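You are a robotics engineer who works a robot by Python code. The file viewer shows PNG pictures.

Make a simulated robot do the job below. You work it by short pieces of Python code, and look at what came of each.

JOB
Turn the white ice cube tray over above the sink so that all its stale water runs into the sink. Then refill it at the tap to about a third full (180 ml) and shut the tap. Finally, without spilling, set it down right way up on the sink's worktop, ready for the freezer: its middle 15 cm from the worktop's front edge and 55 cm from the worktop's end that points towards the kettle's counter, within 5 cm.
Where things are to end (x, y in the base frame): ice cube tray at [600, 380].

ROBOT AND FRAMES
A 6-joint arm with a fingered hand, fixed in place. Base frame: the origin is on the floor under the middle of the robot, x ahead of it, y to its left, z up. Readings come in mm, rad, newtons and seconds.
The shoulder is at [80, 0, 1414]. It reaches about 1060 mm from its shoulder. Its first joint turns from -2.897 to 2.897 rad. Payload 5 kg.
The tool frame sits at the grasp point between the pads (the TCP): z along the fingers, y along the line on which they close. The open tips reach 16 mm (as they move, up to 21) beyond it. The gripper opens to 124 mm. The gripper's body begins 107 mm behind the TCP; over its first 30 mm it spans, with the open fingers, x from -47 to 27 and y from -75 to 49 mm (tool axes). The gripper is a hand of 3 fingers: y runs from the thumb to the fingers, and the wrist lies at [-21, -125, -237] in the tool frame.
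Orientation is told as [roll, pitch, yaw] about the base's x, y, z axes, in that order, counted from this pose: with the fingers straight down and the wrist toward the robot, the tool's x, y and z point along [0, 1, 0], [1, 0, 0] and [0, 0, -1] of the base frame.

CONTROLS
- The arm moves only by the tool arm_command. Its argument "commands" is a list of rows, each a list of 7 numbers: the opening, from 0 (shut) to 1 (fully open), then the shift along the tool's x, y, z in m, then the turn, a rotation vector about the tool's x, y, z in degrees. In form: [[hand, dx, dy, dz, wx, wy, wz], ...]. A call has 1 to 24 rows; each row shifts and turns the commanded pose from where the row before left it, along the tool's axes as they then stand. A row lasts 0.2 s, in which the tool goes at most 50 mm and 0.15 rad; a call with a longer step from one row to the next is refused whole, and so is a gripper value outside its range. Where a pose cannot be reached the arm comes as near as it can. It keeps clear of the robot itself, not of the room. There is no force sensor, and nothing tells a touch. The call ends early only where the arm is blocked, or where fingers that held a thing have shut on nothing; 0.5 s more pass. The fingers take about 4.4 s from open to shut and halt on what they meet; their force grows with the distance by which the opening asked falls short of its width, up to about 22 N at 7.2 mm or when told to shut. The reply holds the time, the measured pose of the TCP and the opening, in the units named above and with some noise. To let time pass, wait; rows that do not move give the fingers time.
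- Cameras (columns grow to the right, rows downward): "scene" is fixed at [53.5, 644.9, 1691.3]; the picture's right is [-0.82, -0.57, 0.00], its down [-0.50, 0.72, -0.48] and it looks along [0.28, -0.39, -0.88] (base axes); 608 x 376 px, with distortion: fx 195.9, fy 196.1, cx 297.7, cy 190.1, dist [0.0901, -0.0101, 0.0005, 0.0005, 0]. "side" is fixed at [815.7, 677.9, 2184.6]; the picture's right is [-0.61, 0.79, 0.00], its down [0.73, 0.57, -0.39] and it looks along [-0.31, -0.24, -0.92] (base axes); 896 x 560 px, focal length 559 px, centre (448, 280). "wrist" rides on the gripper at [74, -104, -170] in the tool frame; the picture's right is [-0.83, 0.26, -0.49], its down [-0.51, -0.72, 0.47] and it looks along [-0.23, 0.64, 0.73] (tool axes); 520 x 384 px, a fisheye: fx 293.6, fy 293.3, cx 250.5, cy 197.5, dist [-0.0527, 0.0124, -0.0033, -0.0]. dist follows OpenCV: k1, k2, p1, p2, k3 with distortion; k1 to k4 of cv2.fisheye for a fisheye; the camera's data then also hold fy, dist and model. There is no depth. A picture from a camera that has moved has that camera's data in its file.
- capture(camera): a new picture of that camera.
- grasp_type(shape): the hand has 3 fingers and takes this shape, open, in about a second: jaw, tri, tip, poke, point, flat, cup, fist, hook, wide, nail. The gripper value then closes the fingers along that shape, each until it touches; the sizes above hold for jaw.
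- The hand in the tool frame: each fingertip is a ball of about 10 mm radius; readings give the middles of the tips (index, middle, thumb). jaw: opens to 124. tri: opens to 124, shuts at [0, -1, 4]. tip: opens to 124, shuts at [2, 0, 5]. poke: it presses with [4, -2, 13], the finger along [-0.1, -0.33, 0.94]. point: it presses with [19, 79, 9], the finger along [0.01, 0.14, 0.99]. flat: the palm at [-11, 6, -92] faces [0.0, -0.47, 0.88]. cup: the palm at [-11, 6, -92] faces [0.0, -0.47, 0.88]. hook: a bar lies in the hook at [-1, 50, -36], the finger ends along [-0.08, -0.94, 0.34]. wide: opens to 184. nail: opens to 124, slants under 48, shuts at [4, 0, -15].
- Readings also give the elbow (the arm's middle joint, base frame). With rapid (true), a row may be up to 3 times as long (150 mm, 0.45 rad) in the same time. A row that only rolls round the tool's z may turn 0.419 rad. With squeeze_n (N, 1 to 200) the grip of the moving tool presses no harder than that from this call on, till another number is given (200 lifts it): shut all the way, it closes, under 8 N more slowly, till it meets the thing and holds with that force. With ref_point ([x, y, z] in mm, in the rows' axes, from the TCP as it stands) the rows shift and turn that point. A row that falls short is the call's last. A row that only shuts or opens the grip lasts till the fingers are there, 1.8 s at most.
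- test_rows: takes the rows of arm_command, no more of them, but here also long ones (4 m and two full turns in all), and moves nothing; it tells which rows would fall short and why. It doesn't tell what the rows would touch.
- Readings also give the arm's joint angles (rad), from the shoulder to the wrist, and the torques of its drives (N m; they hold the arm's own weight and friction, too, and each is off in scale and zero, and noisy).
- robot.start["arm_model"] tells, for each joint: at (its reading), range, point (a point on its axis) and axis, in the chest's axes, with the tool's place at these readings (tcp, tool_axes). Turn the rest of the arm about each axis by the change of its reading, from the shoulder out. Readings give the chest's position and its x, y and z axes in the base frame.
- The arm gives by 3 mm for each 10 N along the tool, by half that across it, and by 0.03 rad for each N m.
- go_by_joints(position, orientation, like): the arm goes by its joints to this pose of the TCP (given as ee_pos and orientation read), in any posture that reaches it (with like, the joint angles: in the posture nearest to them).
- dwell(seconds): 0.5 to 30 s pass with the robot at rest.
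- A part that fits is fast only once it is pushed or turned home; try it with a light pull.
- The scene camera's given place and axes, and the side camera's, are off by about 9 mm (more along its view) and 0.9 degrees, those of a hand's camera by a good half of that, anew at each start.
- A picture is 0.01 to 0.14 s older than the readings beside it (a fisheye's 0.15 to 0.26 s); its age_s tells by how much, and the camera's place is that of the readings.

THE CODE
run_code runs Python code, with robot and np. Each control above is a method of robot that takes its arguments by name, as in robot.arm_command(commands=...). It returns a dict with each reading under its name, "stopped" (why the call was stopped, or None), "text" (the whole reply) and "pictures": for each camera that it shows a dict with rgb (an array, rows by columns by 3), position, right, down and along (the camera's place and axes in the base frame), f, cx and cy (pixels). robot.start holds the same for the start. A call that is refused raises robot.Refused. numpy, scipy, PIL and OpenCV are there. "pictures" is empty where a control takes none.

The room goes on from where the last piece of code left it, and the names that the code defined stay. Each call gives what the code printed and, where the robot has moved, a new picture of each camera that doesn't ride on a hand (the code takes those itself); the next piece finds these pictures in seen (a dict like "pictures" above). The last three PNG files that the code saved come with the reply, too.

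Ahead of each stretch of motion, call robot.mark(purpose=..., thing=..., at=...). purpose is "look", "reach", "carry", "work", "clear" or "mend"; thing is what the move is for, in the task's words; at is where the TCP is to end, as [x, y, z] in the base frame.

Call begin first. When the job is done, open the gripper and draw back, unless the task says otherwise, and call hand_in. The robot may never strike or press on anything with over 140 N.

Request:
begin()

```text
The code runs in /workdir/runs/start0.
time: 0.0
ee_pos: [721.0, 186.6, 1217.4]
orientation: [0.0, -0.002, -0.002]
width: 123.5
shape: jaw
fingertips: [[8.7, 71.2, 4.6], [-15.5, 72.1, 5.2], [-0.3, -72.3, 1.9]]
joint angles: [-0.311, 0.803, 0.0, 1.824, -0.204, -1.997, 0.166]
joint torques: [1.68, 18.51, -0.78, 7.69, -0.27, 1.16, 0.21]
elbow: [391.7, 102.0, 1154.7]
chest position: [0.4, -0.2, 1412.6]
chest axes: [[1.0, 0.0, 0.0], [0.0, 1.0, 0.0], [0.0, 0.0, 1.0]]
at 0 s; pictures: scene, side
```

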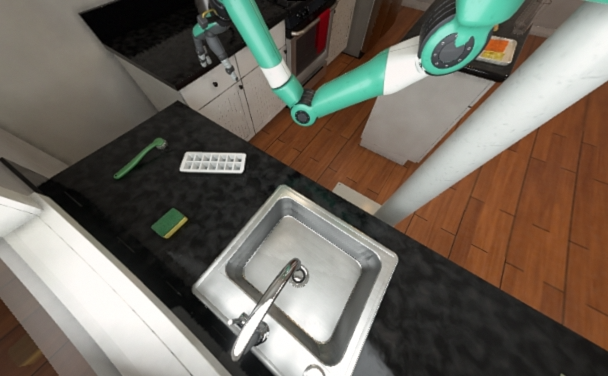

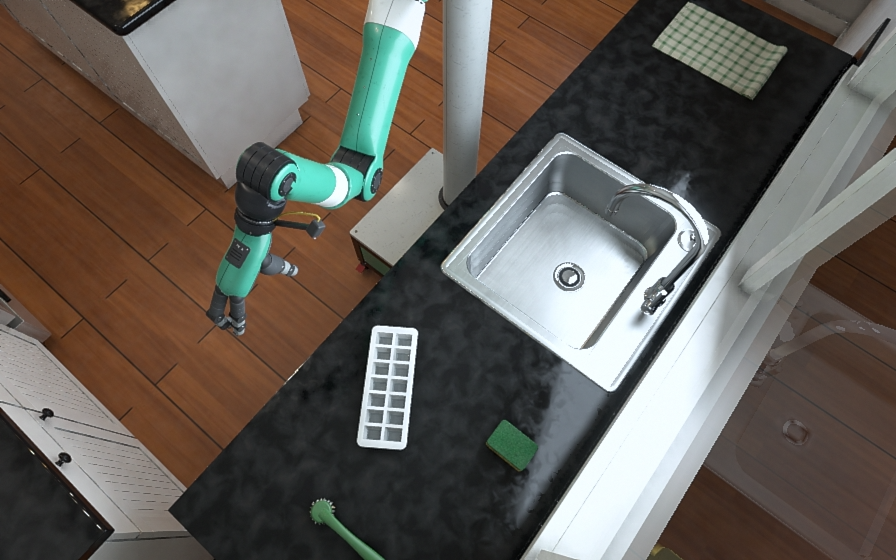

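```python
import json
s=robot.start
for k,v in s.items():
    if k!='pictures': print(k, v)
for k,v in s['pictures'].items():
    print(k, {a:(b if a!='rgb' else b.shape) for a,b in v.items()})
print([m for m in dir(robot) if not m.startswith('_')])
```

```text
stopped None
text time: 0.0
ee_pos: [721.0, 186.6, 1217.4]
orientation: [0.0, -0.002, -0.002]
width: 123.5
shape: jaw
fingertips: [[8.7, 71.2, 4.6], [-15.5, 72.1, 5.2], [-0.3, -72.3, 1.9]]
joint angles: [-0.311, 0.803, 0.0, 1.824, -0.204, -1.997, 0.166]
joint torques: [1.68, 18.51, -0.78, 7.69, -0.27, 1.16, 0.21]
elbow: [391.7, 102.0, 1154.7]
chest position: [0.4, -0.2, 1412.6]
chest axes: [[1.0, 0.0, 0.0], [0.0, 1.0, 0.0], [0.0, 0.0, 1.0]]
time 0.0
ee_pos [721.0, 186.6, 1217.4]
orientation [0.0, -0.002, -0.002]
width 123.5
shape jaw
fingertips [[8.7, 71.2, 4.6], [-15.5, 72.1, 5.2], [-0.3, -72.3, 1.9]]
joint angles [-0.311, 0.803, 0.0, 1.824, -0.204, -1.997, 0.166]
joint torques [1.68, 18.51, -0.78, 7.69, -0.27, 1.16, 0.21]
elbow [391.7, 102.0, 1154.7]
chest position [0.4, -0.2, 1412.6]
chest axes [[1.0, 0.0, 0.0], [0.0, 1.0, 0.0], [0.0, 0.0, 1.0]]
arm_model {'at': [-0.31067, 0.80338, 0.0, 1.82369, -0.20351, -1.99701, 0.16598], 'range': [[-2.86234, 2.86234], [-1.15192, 2.16421], [0.0, 0.0], [0.03491, 2.56563], [-2.86234, 2.86234], [-2.00713, 0.95993], [-3.00197, 3.00197]], 'point': [[80.0, 0.0, 106.9], [80.0, 0.0, 0.2], [165.3, 27.4, -86.2], [390.5, 99.7, -259.4], [478.5, 128.0, -176.4], [595.8, 165.6, 41.5], [637.9, 165.6, -14.4]], 'axis': [[0.0, 0.0, -1.0], [0.3058, -0.9521, 0.0], [0.0, 0.0, 0.0], [0.3058, -0.9521, 0.0], [0.4684, 0.1504, 0.8706], [0.132, -0.9863, 0.0994], [0.6018, 0.0, -0.7986]], 'slides': [False, False, False, False, False, False, False], 'tcp': [720.6, 187.0, -196.0], 'tool_axes': [[0.0, 1.0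, 0.0001], [1.0, 0.0, 0.0], [0.0, 0.0001, -1.0]]}
scene {'position': array([  53.5,  644.9, 1691.3]), 'right': array([-0.8184, -0.5747,  0.    ]), 'down': array([-0.5035,  0.717 , -0.4821]), 'along': array([ 0.2771, -0.3946, -0.8761]), 'f': 195.9, 'cx': 297.7, 'cy': 190.1, 'fy': 196.1, 'dist': array([ 0.0901, -0.0101,  0.0005,  0.0005,  0.    ]), 'model': 'radial', 'age_s': 0.046, 'rgb': (376, 608, 3)}
wrist {'position': array([ 618.4,  260.8, 1387.6]), 'right': array([ 0.2622, -0.8304,  0.4916]), 'down': array([-0.7218, -0.5069, -0.4713]), 'along': array([ 0.6405, -0.2312, -0.7322]), 'f': 293.6, 'cx': 250.5, 'cy': 197.5, 'fy': 293.3, 'dist': array([-0.0527,  0.0124, -0.0033, -0.    ]), 'model': 'fisheye', 'age_s': 0.181, 'rgb': (384, 520, 3)}
side {'position': array([ 815.7,  677.9, 2184.6]), 'right': array([-0.6137,  0.7895,  0.    ]), 'down': array([ 0.7282,  0.566 , -0.3865]), 'along': array([-0.3051, -0.2372, -0.9223]), 'f': 559.2, 'cx': 448.0, 'cy': 280.0, 'age_s': 0.038, 'rgb': (560, 896, 3)}
['Refused', 'start']
at 0 s; pictures: none, as the robot has not moved
```

```python
from PIL import Image
import cv2
P=s['pictures']
def crop(p,box,sc,name):
    rgb=p['rgb'] if isinstance(p,dict) else p
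    im=Image.fromarray(rgb.astype(np.uint8)).crop(box)
    im=im.resize((int(im.width*sc),int(im.height*sc)),Image.LANCZOS); im.save(name)
crop(P['side'],(420,110,760,410),4,'a.png')
crop(P['scene'],(170,170,410,376),5,'b.png')
crop(P['wrist'],(0,0,520,384),2,'c.png')
```

```text
at 0 s; pictures: a.png, b.png, c.png
```

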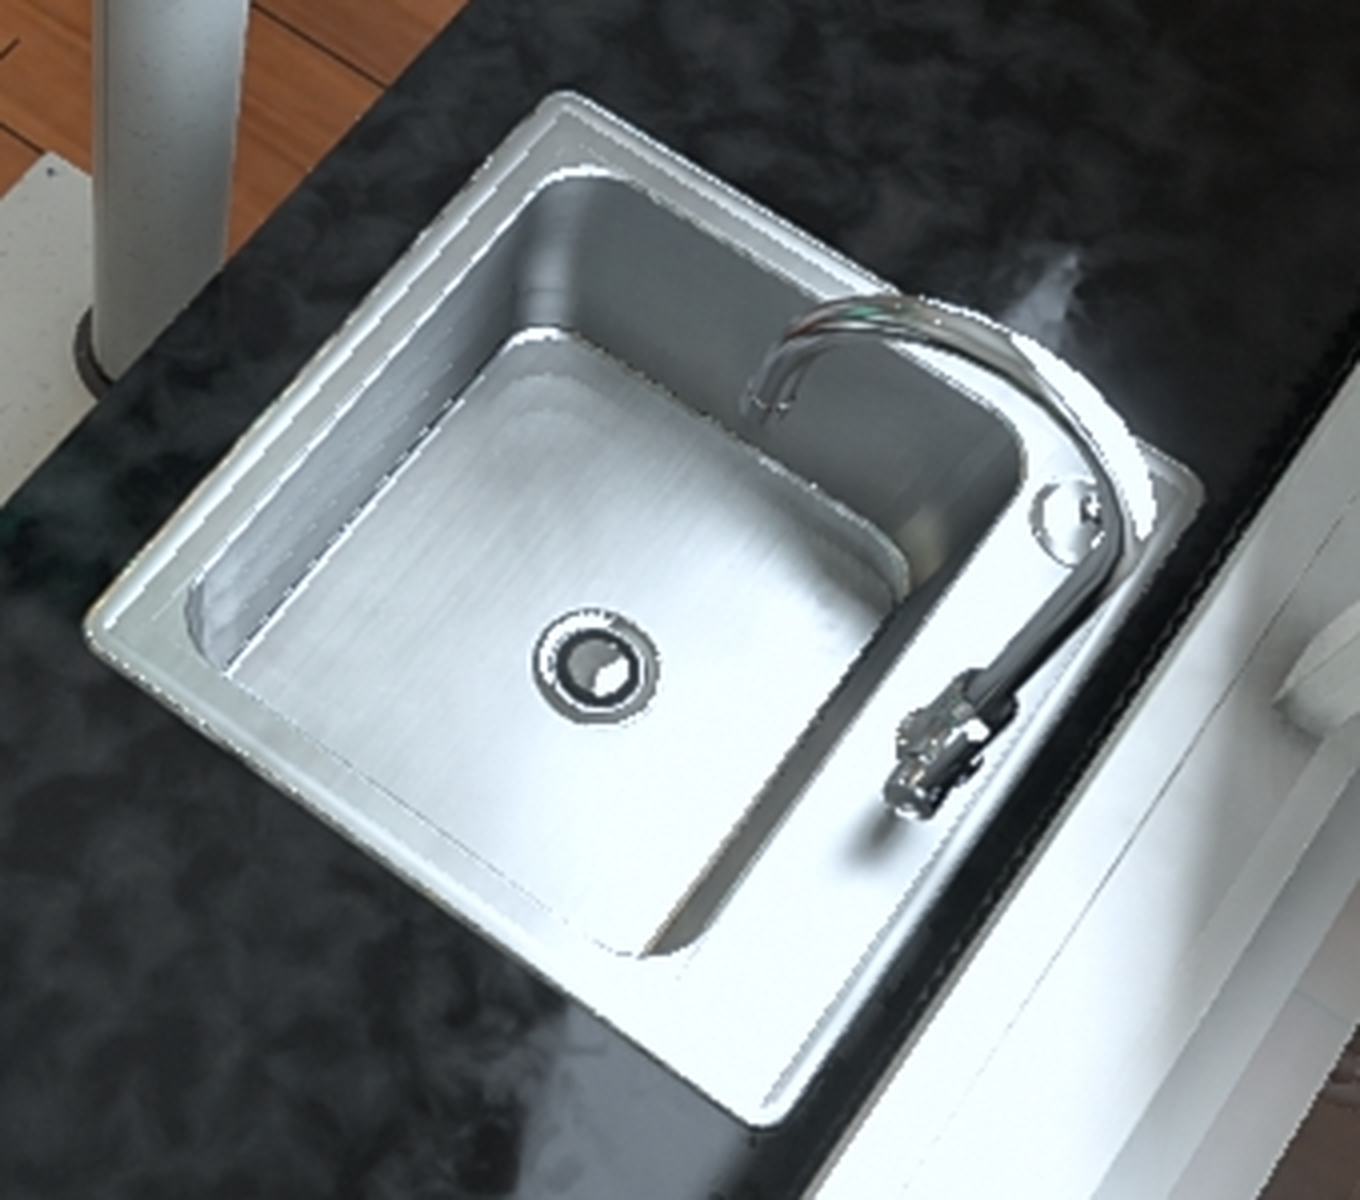

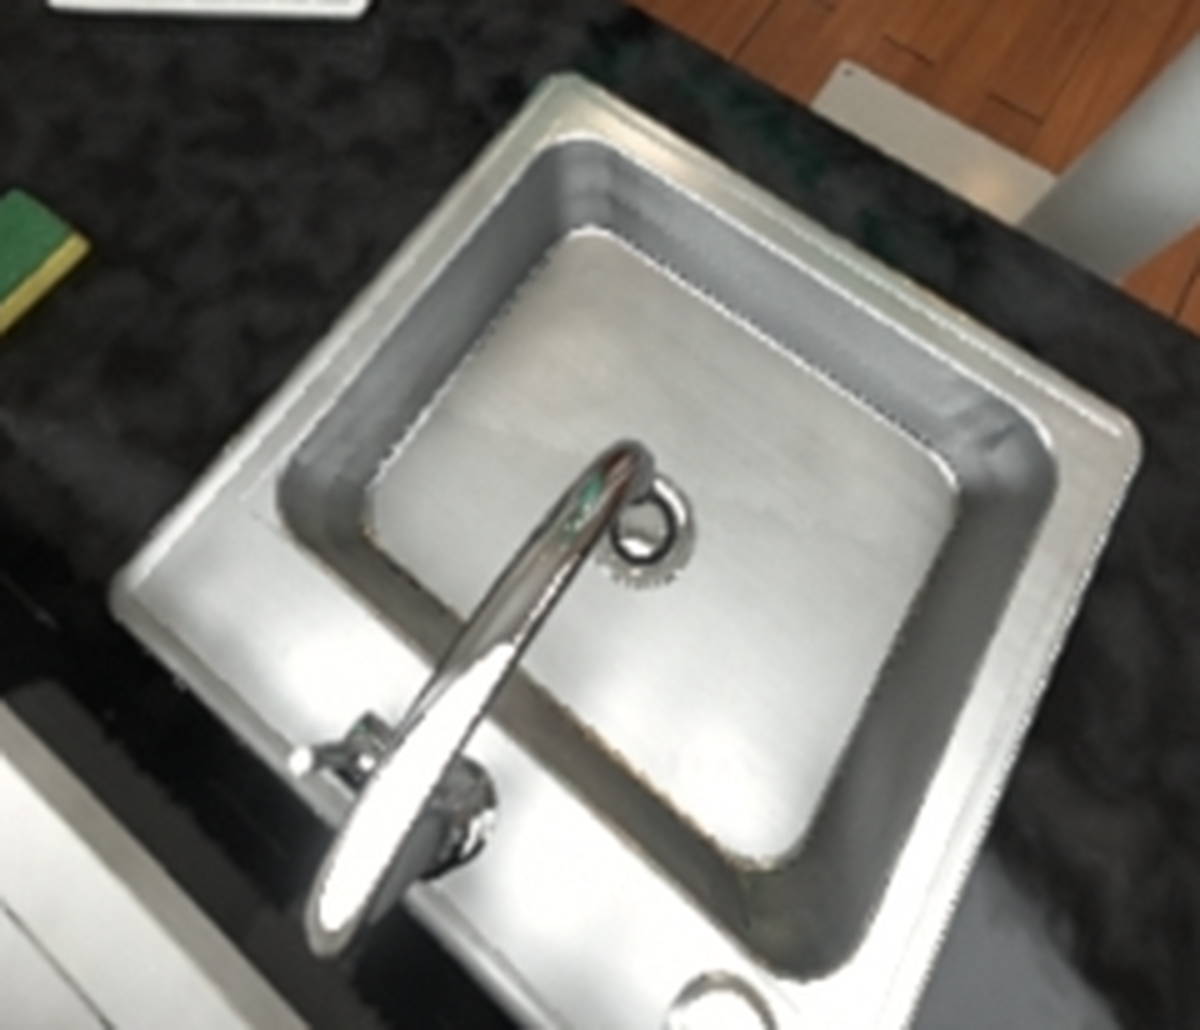

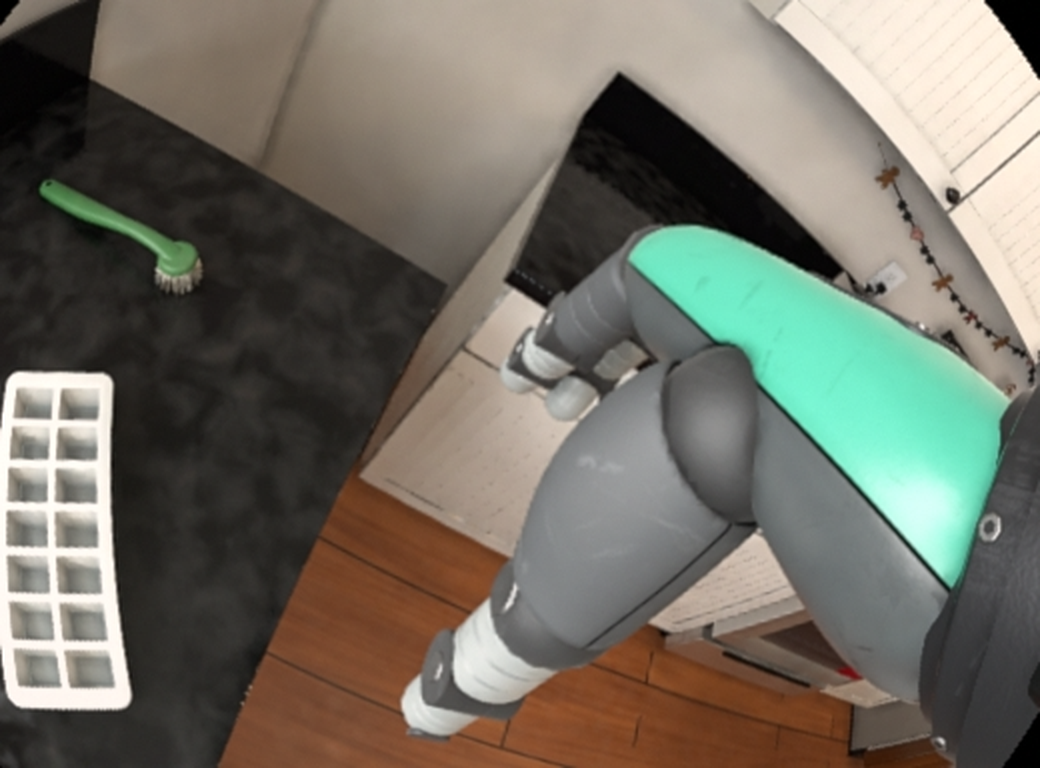

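```python
from scipy.spatial.transform import Rotation as Rot
from scipy.optimize import least_squares
def camR(p):
    R=np.array([p['right'],p['down'],p['along']],float)
    u,_,vt=np.linalg.svd(R); return u@vt
def K(p): return np.array([[p['f'],0,p['cx']],[0,p.get('fy',p['f']),p['cy']],[0,0,1.]])
def proj(p,X):
    X=np.atleast_2d(np.array(X,float)); c=(X-p['position'])@camR(p).T
    m=p.get('model')
    if m=='fisheye':
        r=np.hypot(c[:,0],c[:,1]); th=np.arctan2(r,c[:,2]); k=p['dist']
        td=th*(1+k[0]*th**2+k[1]*th**4+k[2]*th**6+k[3]*th**8)
        x=c[:,0]/np.maximum(r,1e-9)*td; y=c[:,1]/np.maximum(r,1e-9)*td
    else:
        x=c[:,0]/c[:,2]; y=c[:,1]/c[:,2]
        if m=='radial':
            k1,k2,p1,p2,k3=p['dist']; r2=x*x+y*y; d=1+k1*r2+k2*r2*r2+k3*r2**3
            x,y=x*d+2*p1*x*y+p2*(r2+2*x*x), y*d+p1*(r2+2*y*y)+2*p2*x*y
    return np.c_[p['f']*x+p['cx'],p.get('fy',p['f'])*y+p['cy']]
def ray(p,uv):
    uv=np.array(uv,float).reshape(1,1,2); m=p.get('model')
    if m=='fisheye':
        x=(uv[0,0,0]-p['cx'])/p['f']; y=(uv[0,0,1]-p['cy'])/p['fy']; td=np.hypot(x,y); th=td;k=p['dist']
        for i in range(30): th=td/(1+k[0]*th**2+k[1]*th**4+k[2]*th**6+k[3]*th**8)
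        d=np.array([x/td*np.sin(th),y/td*np.sin(th),np.cos(th)])
    else:
        n=cv2.undistortPointsIter(uv,K(p),np.array(p['dist']) if m=='radial' else np.zeros(5),None,None,(3,100,1e-9))[0,0]
        d=np.array([n[0],n[1],1.])
    d=camR(p).T@d; return d/np.linalg.norm(d)
def onz(p,uv,z):
    d=ray(p,uv); return p['position']+d*(z-p['position'][2])/d[2]
def tri(*obs):
    A=np.zeros((3,3));b=np.zeros(3)
    for p,uv in obs:
        d=ray(p,uv);M=np.eye(3)-np.outer(d,d);A+=M;b+=M@p['position']
    X=np.linalg.solve(A,b)
    return X.round(1),[round(float(np.linalg.norm(np.cross(X-p['position'],ray(p,uv)))),1) for p,uv in obs]
np.set_printoptions(suppress=True,precision=3,linewidth=150)
crop(P['side'],(330,310,450,460),8,'a.png')
crop(P['scene'],(165,135,265,195),12,'b.png')
crop(P['wrist'],(0,170,120,370),6,'c.png')
```

```text
at 0 s; pictures: a.png, b.png, c.png
```

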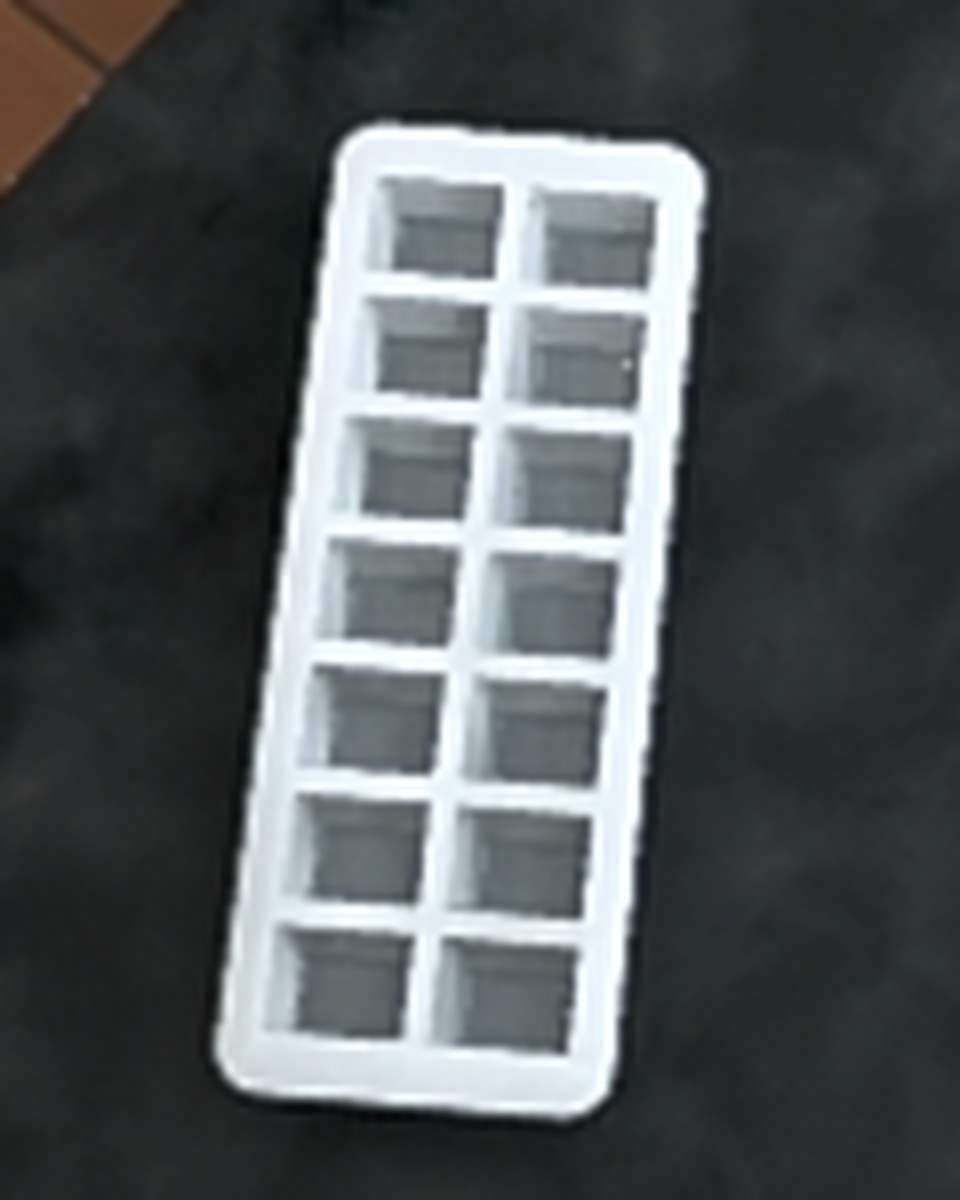

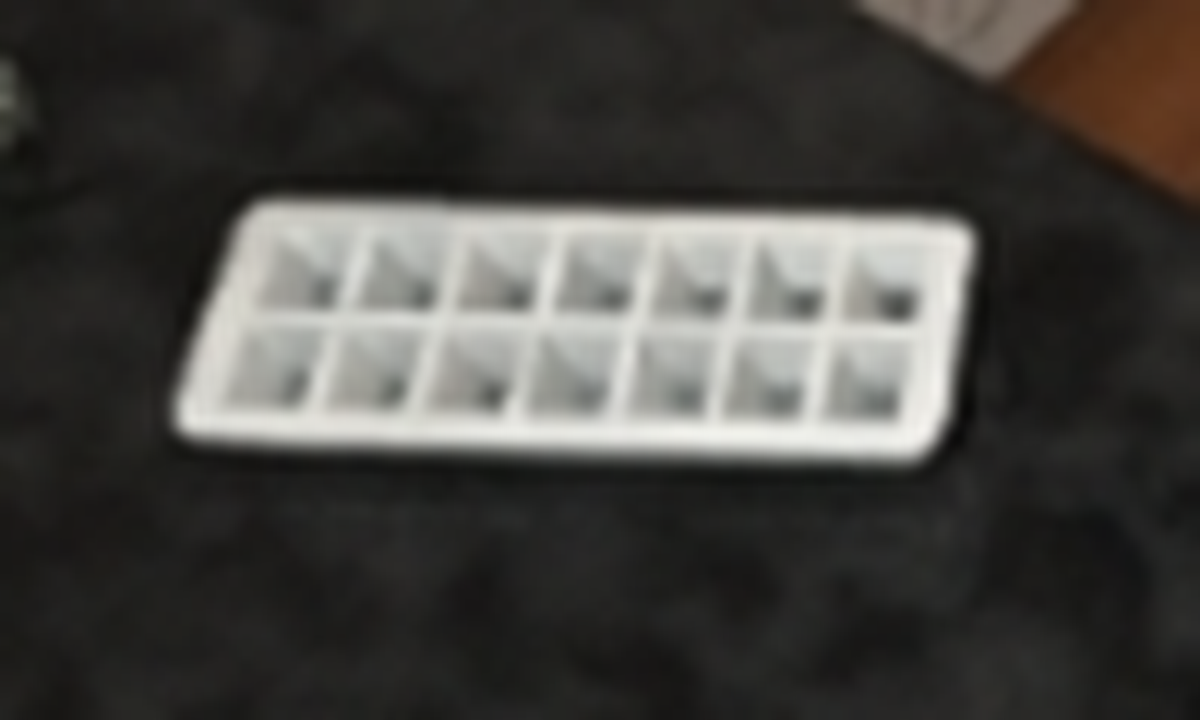

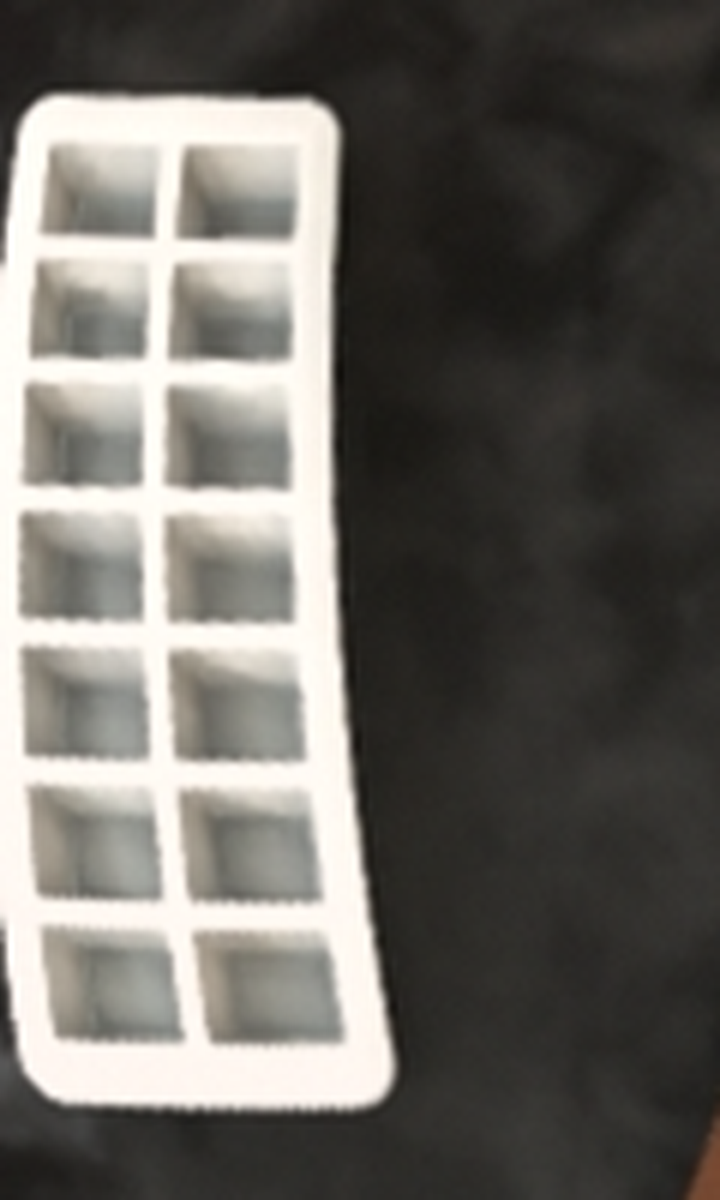

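```python
def c2(o,sc,pt): return (o[0]+pt[0]/sc-0.5,o[1]+pt[1]/sc-0.5)
S,C,W=P['side'],P['scene'],P['wrist']
obsT={'nf':[(S,c2((330,310),8,(340,118))),(C,c2((165,135),12,(980,218))),(W,c2((0,170),6,(403,1110)))],
'nb':[(S,c2((330,310),8,(714,145))),(C,c2((165,135),12,(940,468))),(W,c2((0,170),6,(25,1105)))],
'fb':[(S,c2((330,310),8,(610,1125))),(C,c2((165,135),12,(162,440))),(W,c2((0,170),6,(20,93)))],
'ff':[(S,c2((330,310),8,(208,1092))),(C,c2((165,135),12,(248,195))),(W,c2((0,170),6,(342,95)))]}
for k,o in obsT.items(): print(k,tri(*o),tri(o[0],o[1]),tri(o[0],o[2]),tri(o[1],o[2]))
sa=lambda pt:(S,c2((420,110),4,pt)); cb=lambda pt:(C,c2((170,170),5,pt))
obsS={'front+x':[sa((72,630)),cb((560,58))],'front-x':[sa((558,80)),cb((1155,425))],'back+x':[sa((765,1142)),cb((98,600))],'drain':[sa((597,667)),cb((642,528))],'spout':[sa((765,410)),cb((635,480))], 'levertip':[sa((910,800)),cb((302,762))]}
for k,o in obsS.items(): print(k,tri(*o))
print('corner',tri((S,(168,511)),(C,(178,100)),(W,(223,142))))
crop(S,(620,250,710,330),12,'a.png')
crop(C,(215,290,285,370),13,'b.png')
```

```text
nf (array([595. , 292.8, 963.3]), [10.2, 1.5, 11.2]) (array([603.5, 289.4, 954.3]), [1.5, 1.5]) (array([592.8, 291.4, 949.3]), [10.3, 10.3]) (array([586.6, 294.7, 974.5]), [3.4, 3.4])
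nb (array([535.1, 380.9, 952.4]), [8.2, 3.8, 10.5]) (array([542.1, 380.2, 945.1]), [1.1, 1.1]) (array([533.1, 379.3, 947.6]), [9.2, 9.2]) (array([529.3, 381.7, 958.8]), [5.8, 5.8])
fb (array([761.7, 533.3, 952. ]), [10.4, 10.1, 17.7]) (array([771.8, 534. , 954.6]), [3.5, 3.5]) (array([759.6, 533.2, 935.5]), [12.5, 12.5]) (array([750.1, 532.7, 962.2]), [12.2, 12.2])
ff (array([820.6, 443.7, 957.1]), [10.2, 10.0, 18.4]) (array([830.6, 443.8, 961.1]), [1.6, 1.6]) (array([820.9, 444. , 934. ]), [12.1, 12.1]) (array([803.9, 443.3, 972.9]), [11.9, 11.9])
front+x (array([385.1, 307. , 921.8]), [4.2, 4.2])
front-x (array([-173.9,  300.4,  893.4]), [10.5, 10.5])
back+x (array([386.7, 823.2, 901.5]), [5.7, 5.7])
drain (array([109.1, 564.8, 716.1]), [0.5, 0.5])
spout (array([ 104.6,  580.7, 1097.4]), [2.5, 2.5])
levertip (array([190.8, 785.7, 977.7]), [13.8, 13.8])
corner (array([1163.4,  217.5,  919.3]), [8.1, 15.2, 21.9])
at 0 s; pictures: a.png, b.png
```

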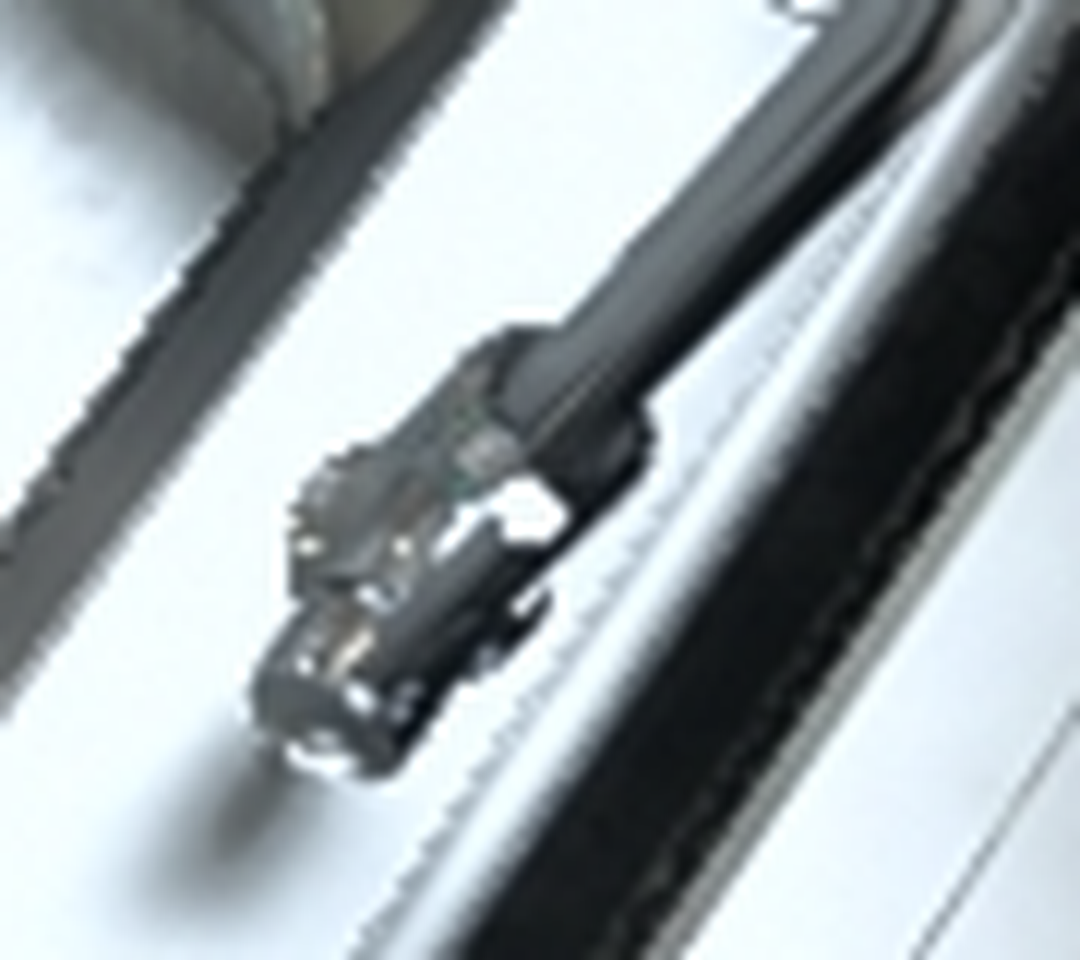

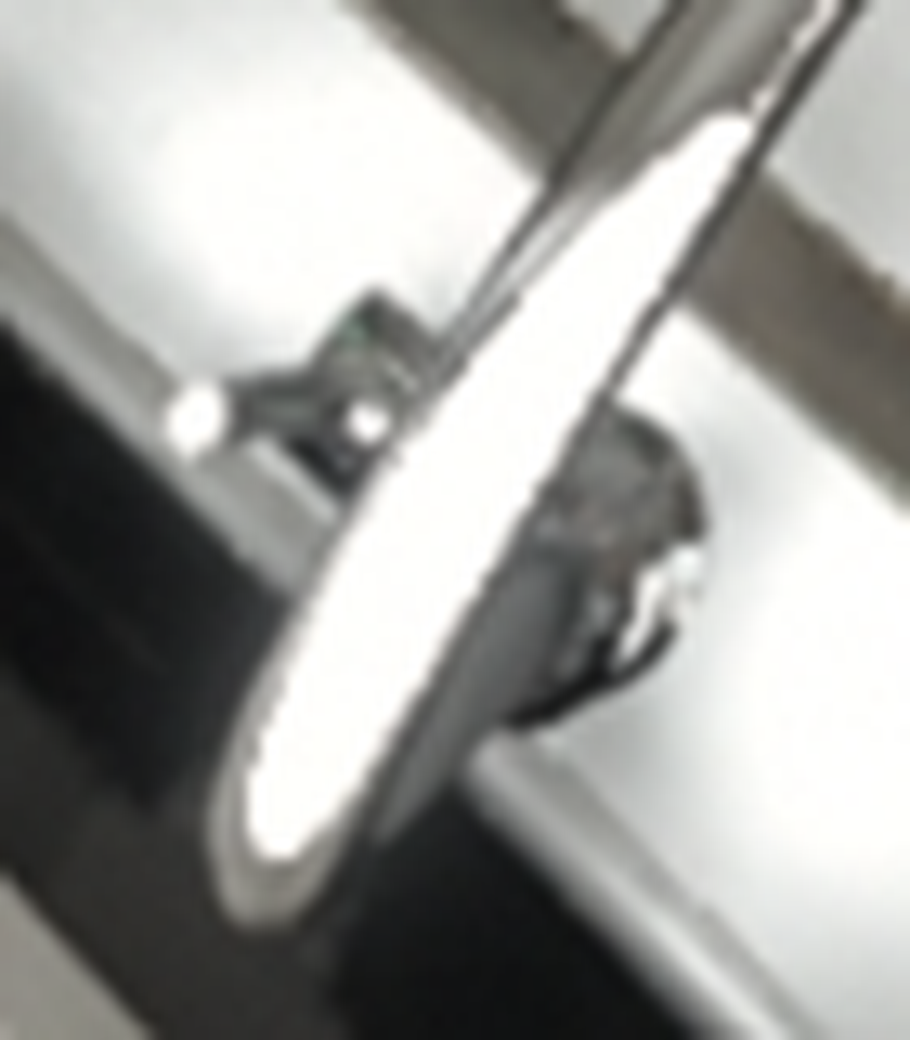

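```python
import time
def avgcap(cam,n=6):
    acc=[];ps=[]
    for i in range(n):
        r=robot.capture(camera=cam); p=r['pictures'][cam]; acc.append(p['rgb'].astype(float)); ps.append(p)
    q=dict(p); q['rgb']=np.mean(acc,0)
    for k in ('position','right','down','along'): q[k]=np.mean([x[k] for x in ps],0)
    q['reading']={k:v for k,v in r.items() if k!='pictures'}; q['sd']=np.std(acc,0).mean()
    return q
t=time.time()
S0=avgcap('side');print(time.time()-t);C0=avgcap('scene');print(time.time()-t);W0=avgcap('wrist');print(time.time()-t)
print(S0['sd'],C0['sd'],W0['sd'],W0['reading'])
def gam(rgb,g): return 255*(np.clip(rgb,0,255)/255)**g
crop(gam(C0['rgb'],0.6),(165,135,265,195),12,'a.png')
crop(gam(C0['rgb'],3),(165,135,265,195),12,'b.png')
crop(gam(W0['rgb'],3),(0,170,120,370),6,'c.png')
```

```text
3.285977602005005
5.158931255340576
8.044874668121338
0.6561868857022476 0.6588518079619183 6.617461917249423 {'stopped': None, 'text': 'taken', 'taken': ''}
at 0 s; pictures: a.png, b.png, c.png
```

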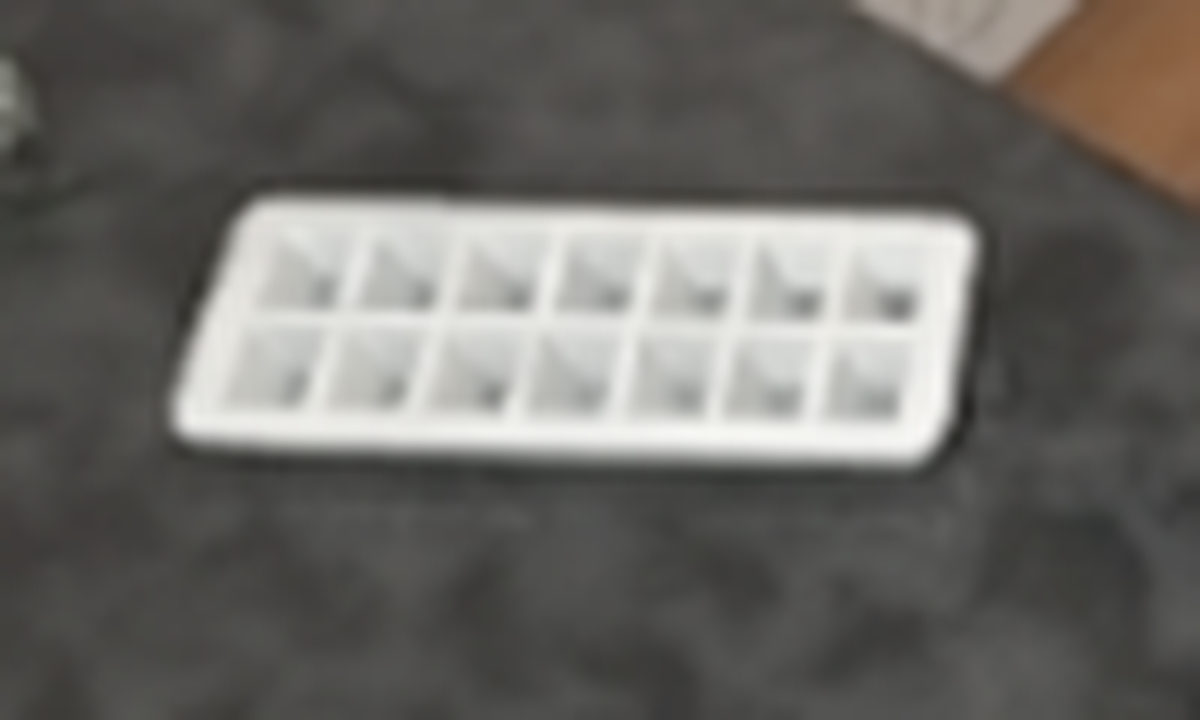

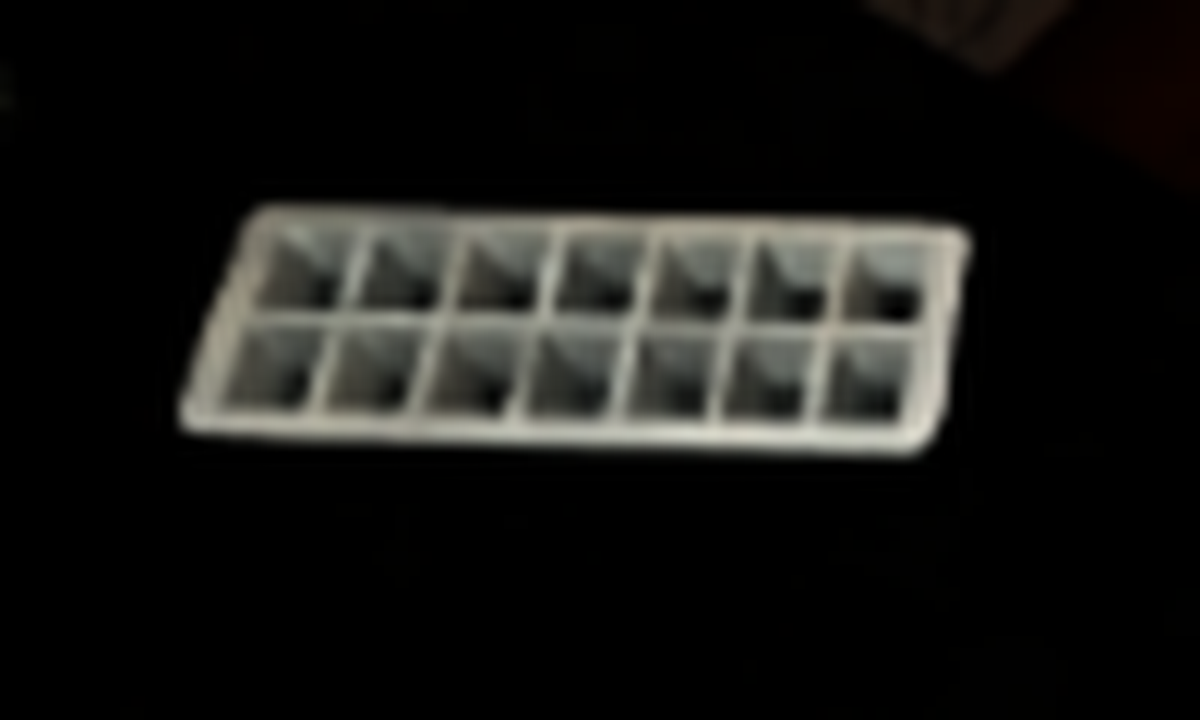

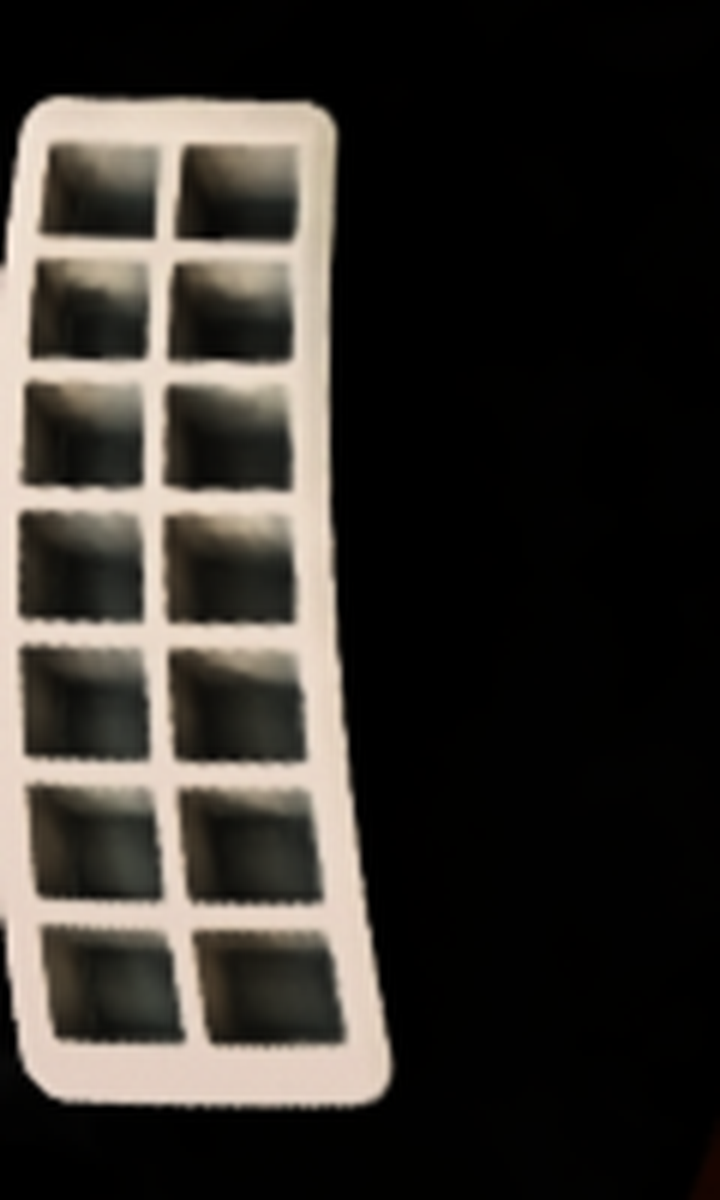

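```python
R0=np.array([[0,1,0],[1,0,0],[0,0,-1.]]).T
def Rof(o): return Rot.from_euler('xyz',o).as_matrix()@R0
def oof(R): return Rot.from_matrix(R@R0.T).as_euler('xyz')
def pose(r): return np.array(r['ee_pos'],float),Rof(r['orientation'])
from PIL import ImageDraw
def show(p,box,sc,name,pts=None,lines=None,g=1,grid=None):
    im=Image.fromarray(gam(p['rgb'],g).astype(np.uint8)).crop(box)
    im=im.resize((int(im.width*sc),int(im.height*sc)),Image.BICUBIC); d=ImageDraw.Draw(im)
    f=lambda X:(proj(p,X)+0.5-np.array(box[:2]))*sc
    if pts is not None:
        for u,v in f(pts): d.ellipse((u-3,v-3,u+3,v+3),outline=(255,0,0))
    for L in (lines or []):
        L=np.array(L,float); LL=np.vstack([np.linspace(a,b,8) for a,b in zip(L[:-1],L[1:])])
        d.line([tuple(x) for x in f(LL)],fill=(255,0,0),width=1)
    im.save(name); return im
p0,Rr=pose(s); tips=p0+np.array(s['fingertips'])@Rr.T
show(S0,(190,220,340,350),8,'a.png',tips)
show(C0,(165,10,275,115),10,'b.png',tips)
show(W0,(170,120,350,384),4.5,'c.png',tips)
```

```text
at 0 s; pictures: a.png, b.png, c.png
```

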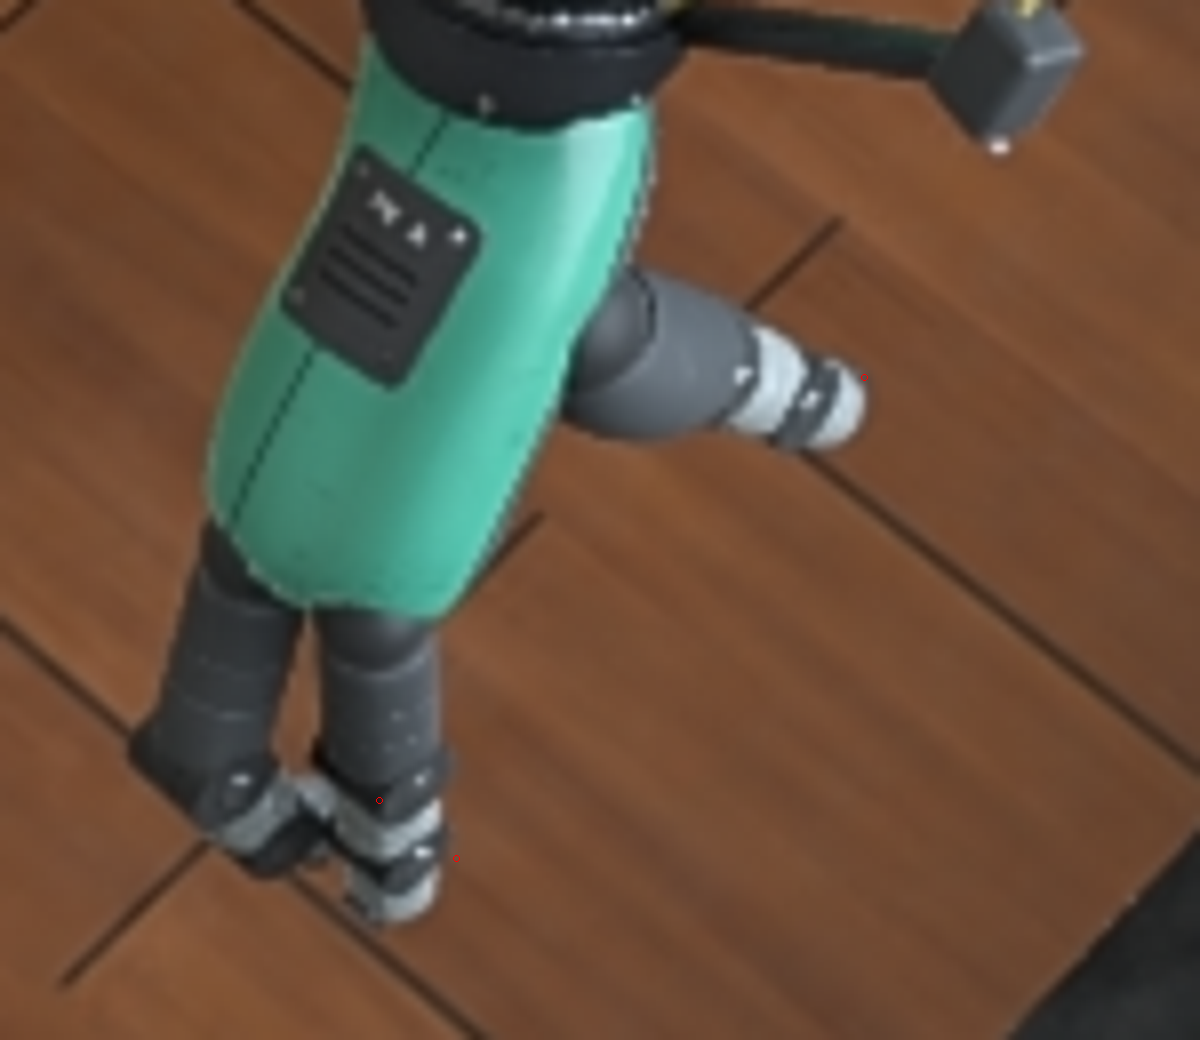

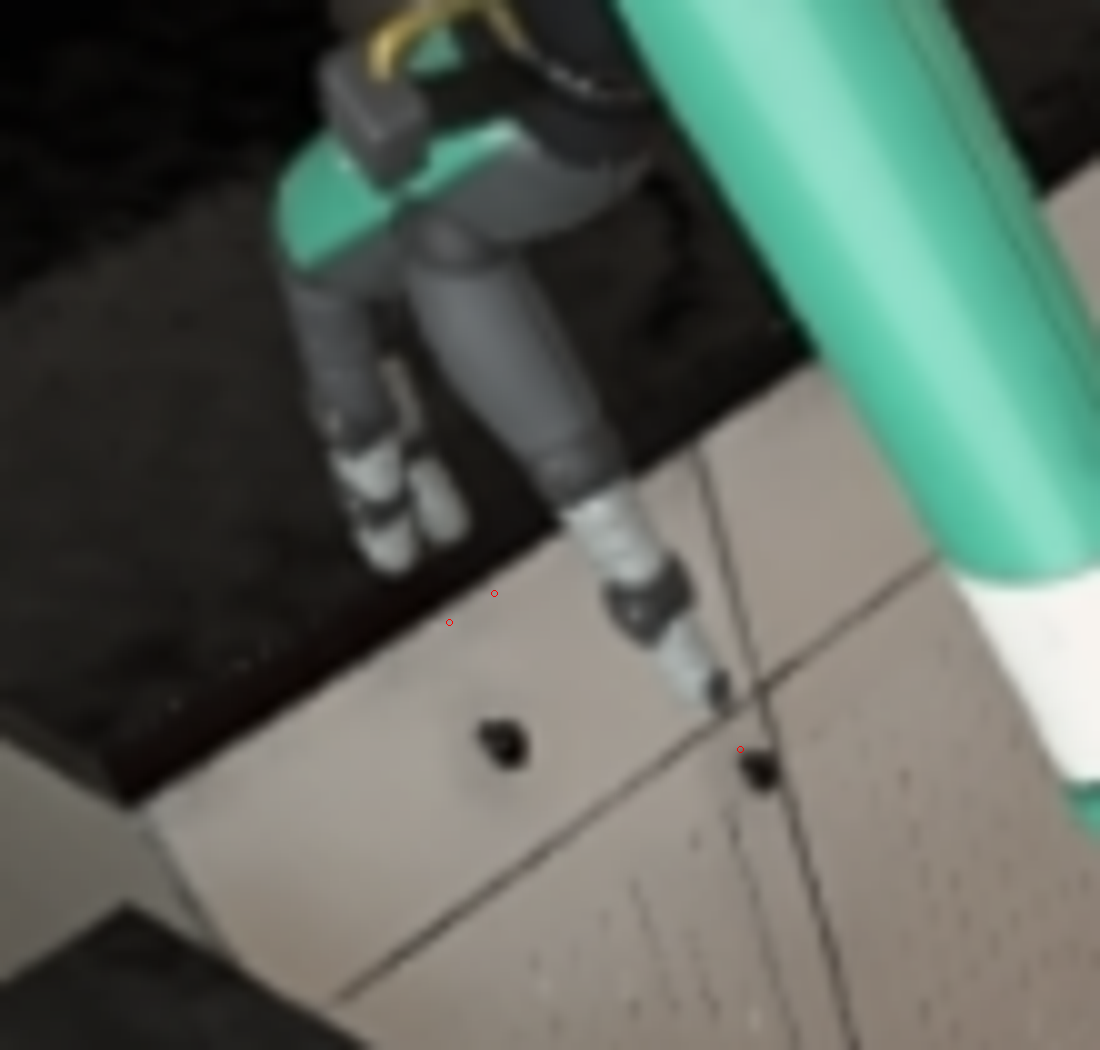

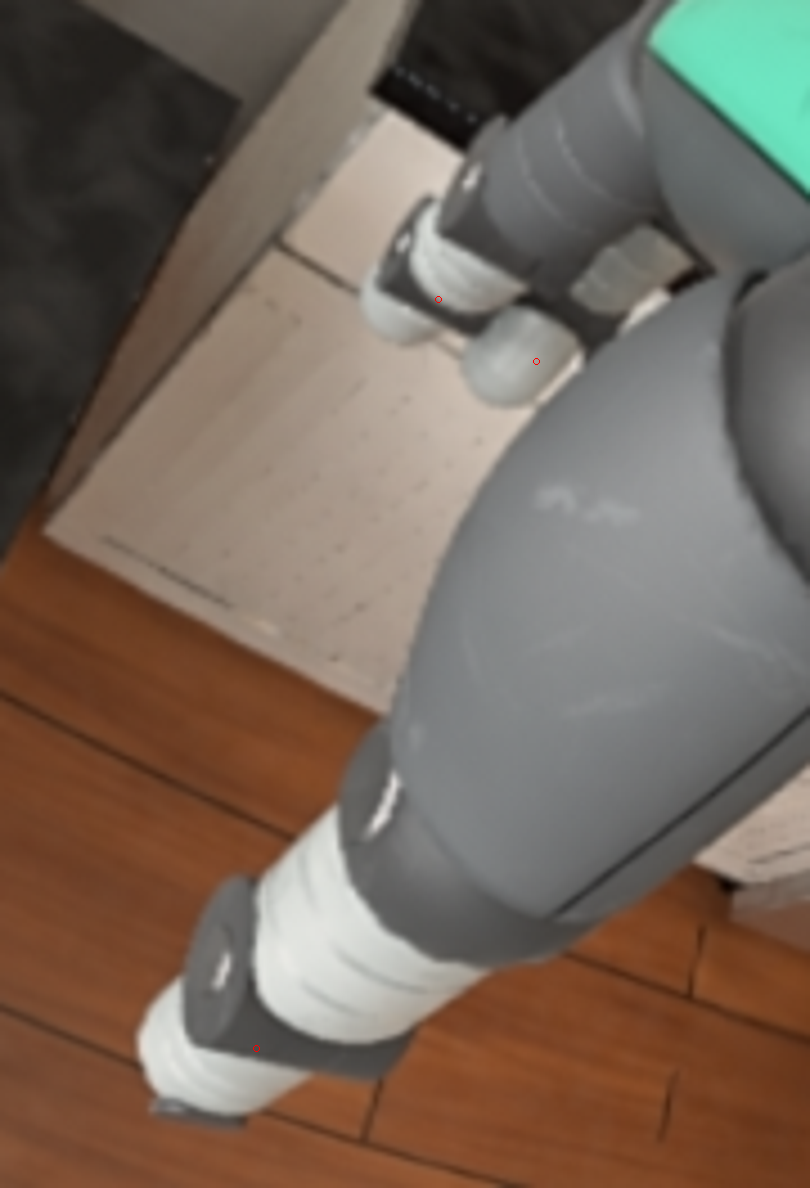

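```python
def mosaic(items,name,cols=3,half=20,sc=10):
    n=len(items); rows=(n+cols-1)//cols; w=2*half*sc
    M=Image.new('RGB',(cols*w,rows*w))
    for i,(p,uv) in enumerate(items):
        u,v=uv
        A=np.array([[1/sc,0,u-half+0.5/sc],[0,1/sc,v-half+0.5/sc]])
        im=cv2.warpAffine(gam(p['rgb'],0.8).astype(np.float32),A,(w,w),flags=cv2.INTER_CUBIC|cv2.WARP_INVERSE_MAP)
        im=Image.fromarray(np.clip(im,0,255).astype(np.uint8)); d=ImageDraw.Draw(im)
        c=w/2-0.5; d.line((c-8,c,c+8,c),fill=(255,0,0)); d.line((c,c-8,c,c+8),fill=(255,0,0)); d.text((3,3),'%d: %.1f,%.1f'%(i,u,v),fill=(255,255,0)); d.rectangle((0,0,w-1,w-1),outline=(0,0,255))
        M.paste(im,((i%cols)*w,(i//cols)*w))
    M.save(name)
mosaic([(S0,(168,511)),(C0,(178,100)),(W0,(223,142)),(S0,(322,511)),(C0,(160,143)),(W0,(89,130)),(S0,(511,445)),(C0,(169,223)),(S0,(113,531))],'a.png')
mosaic([(S0,(350,232)),(C0,(338,182)),(S0,(227,188)),(C0,(403,166)),(C0,(360,141)),(S0,(47,414)),(S0,(64,459)),(C0,(177,88)),(W0,(253,140))],'b.png')
crop(C0['rgb'],(0,0,608,376),2.5,'c.png')
```

```text
at 0 s; pictures: a.png, b.png, c.png
```

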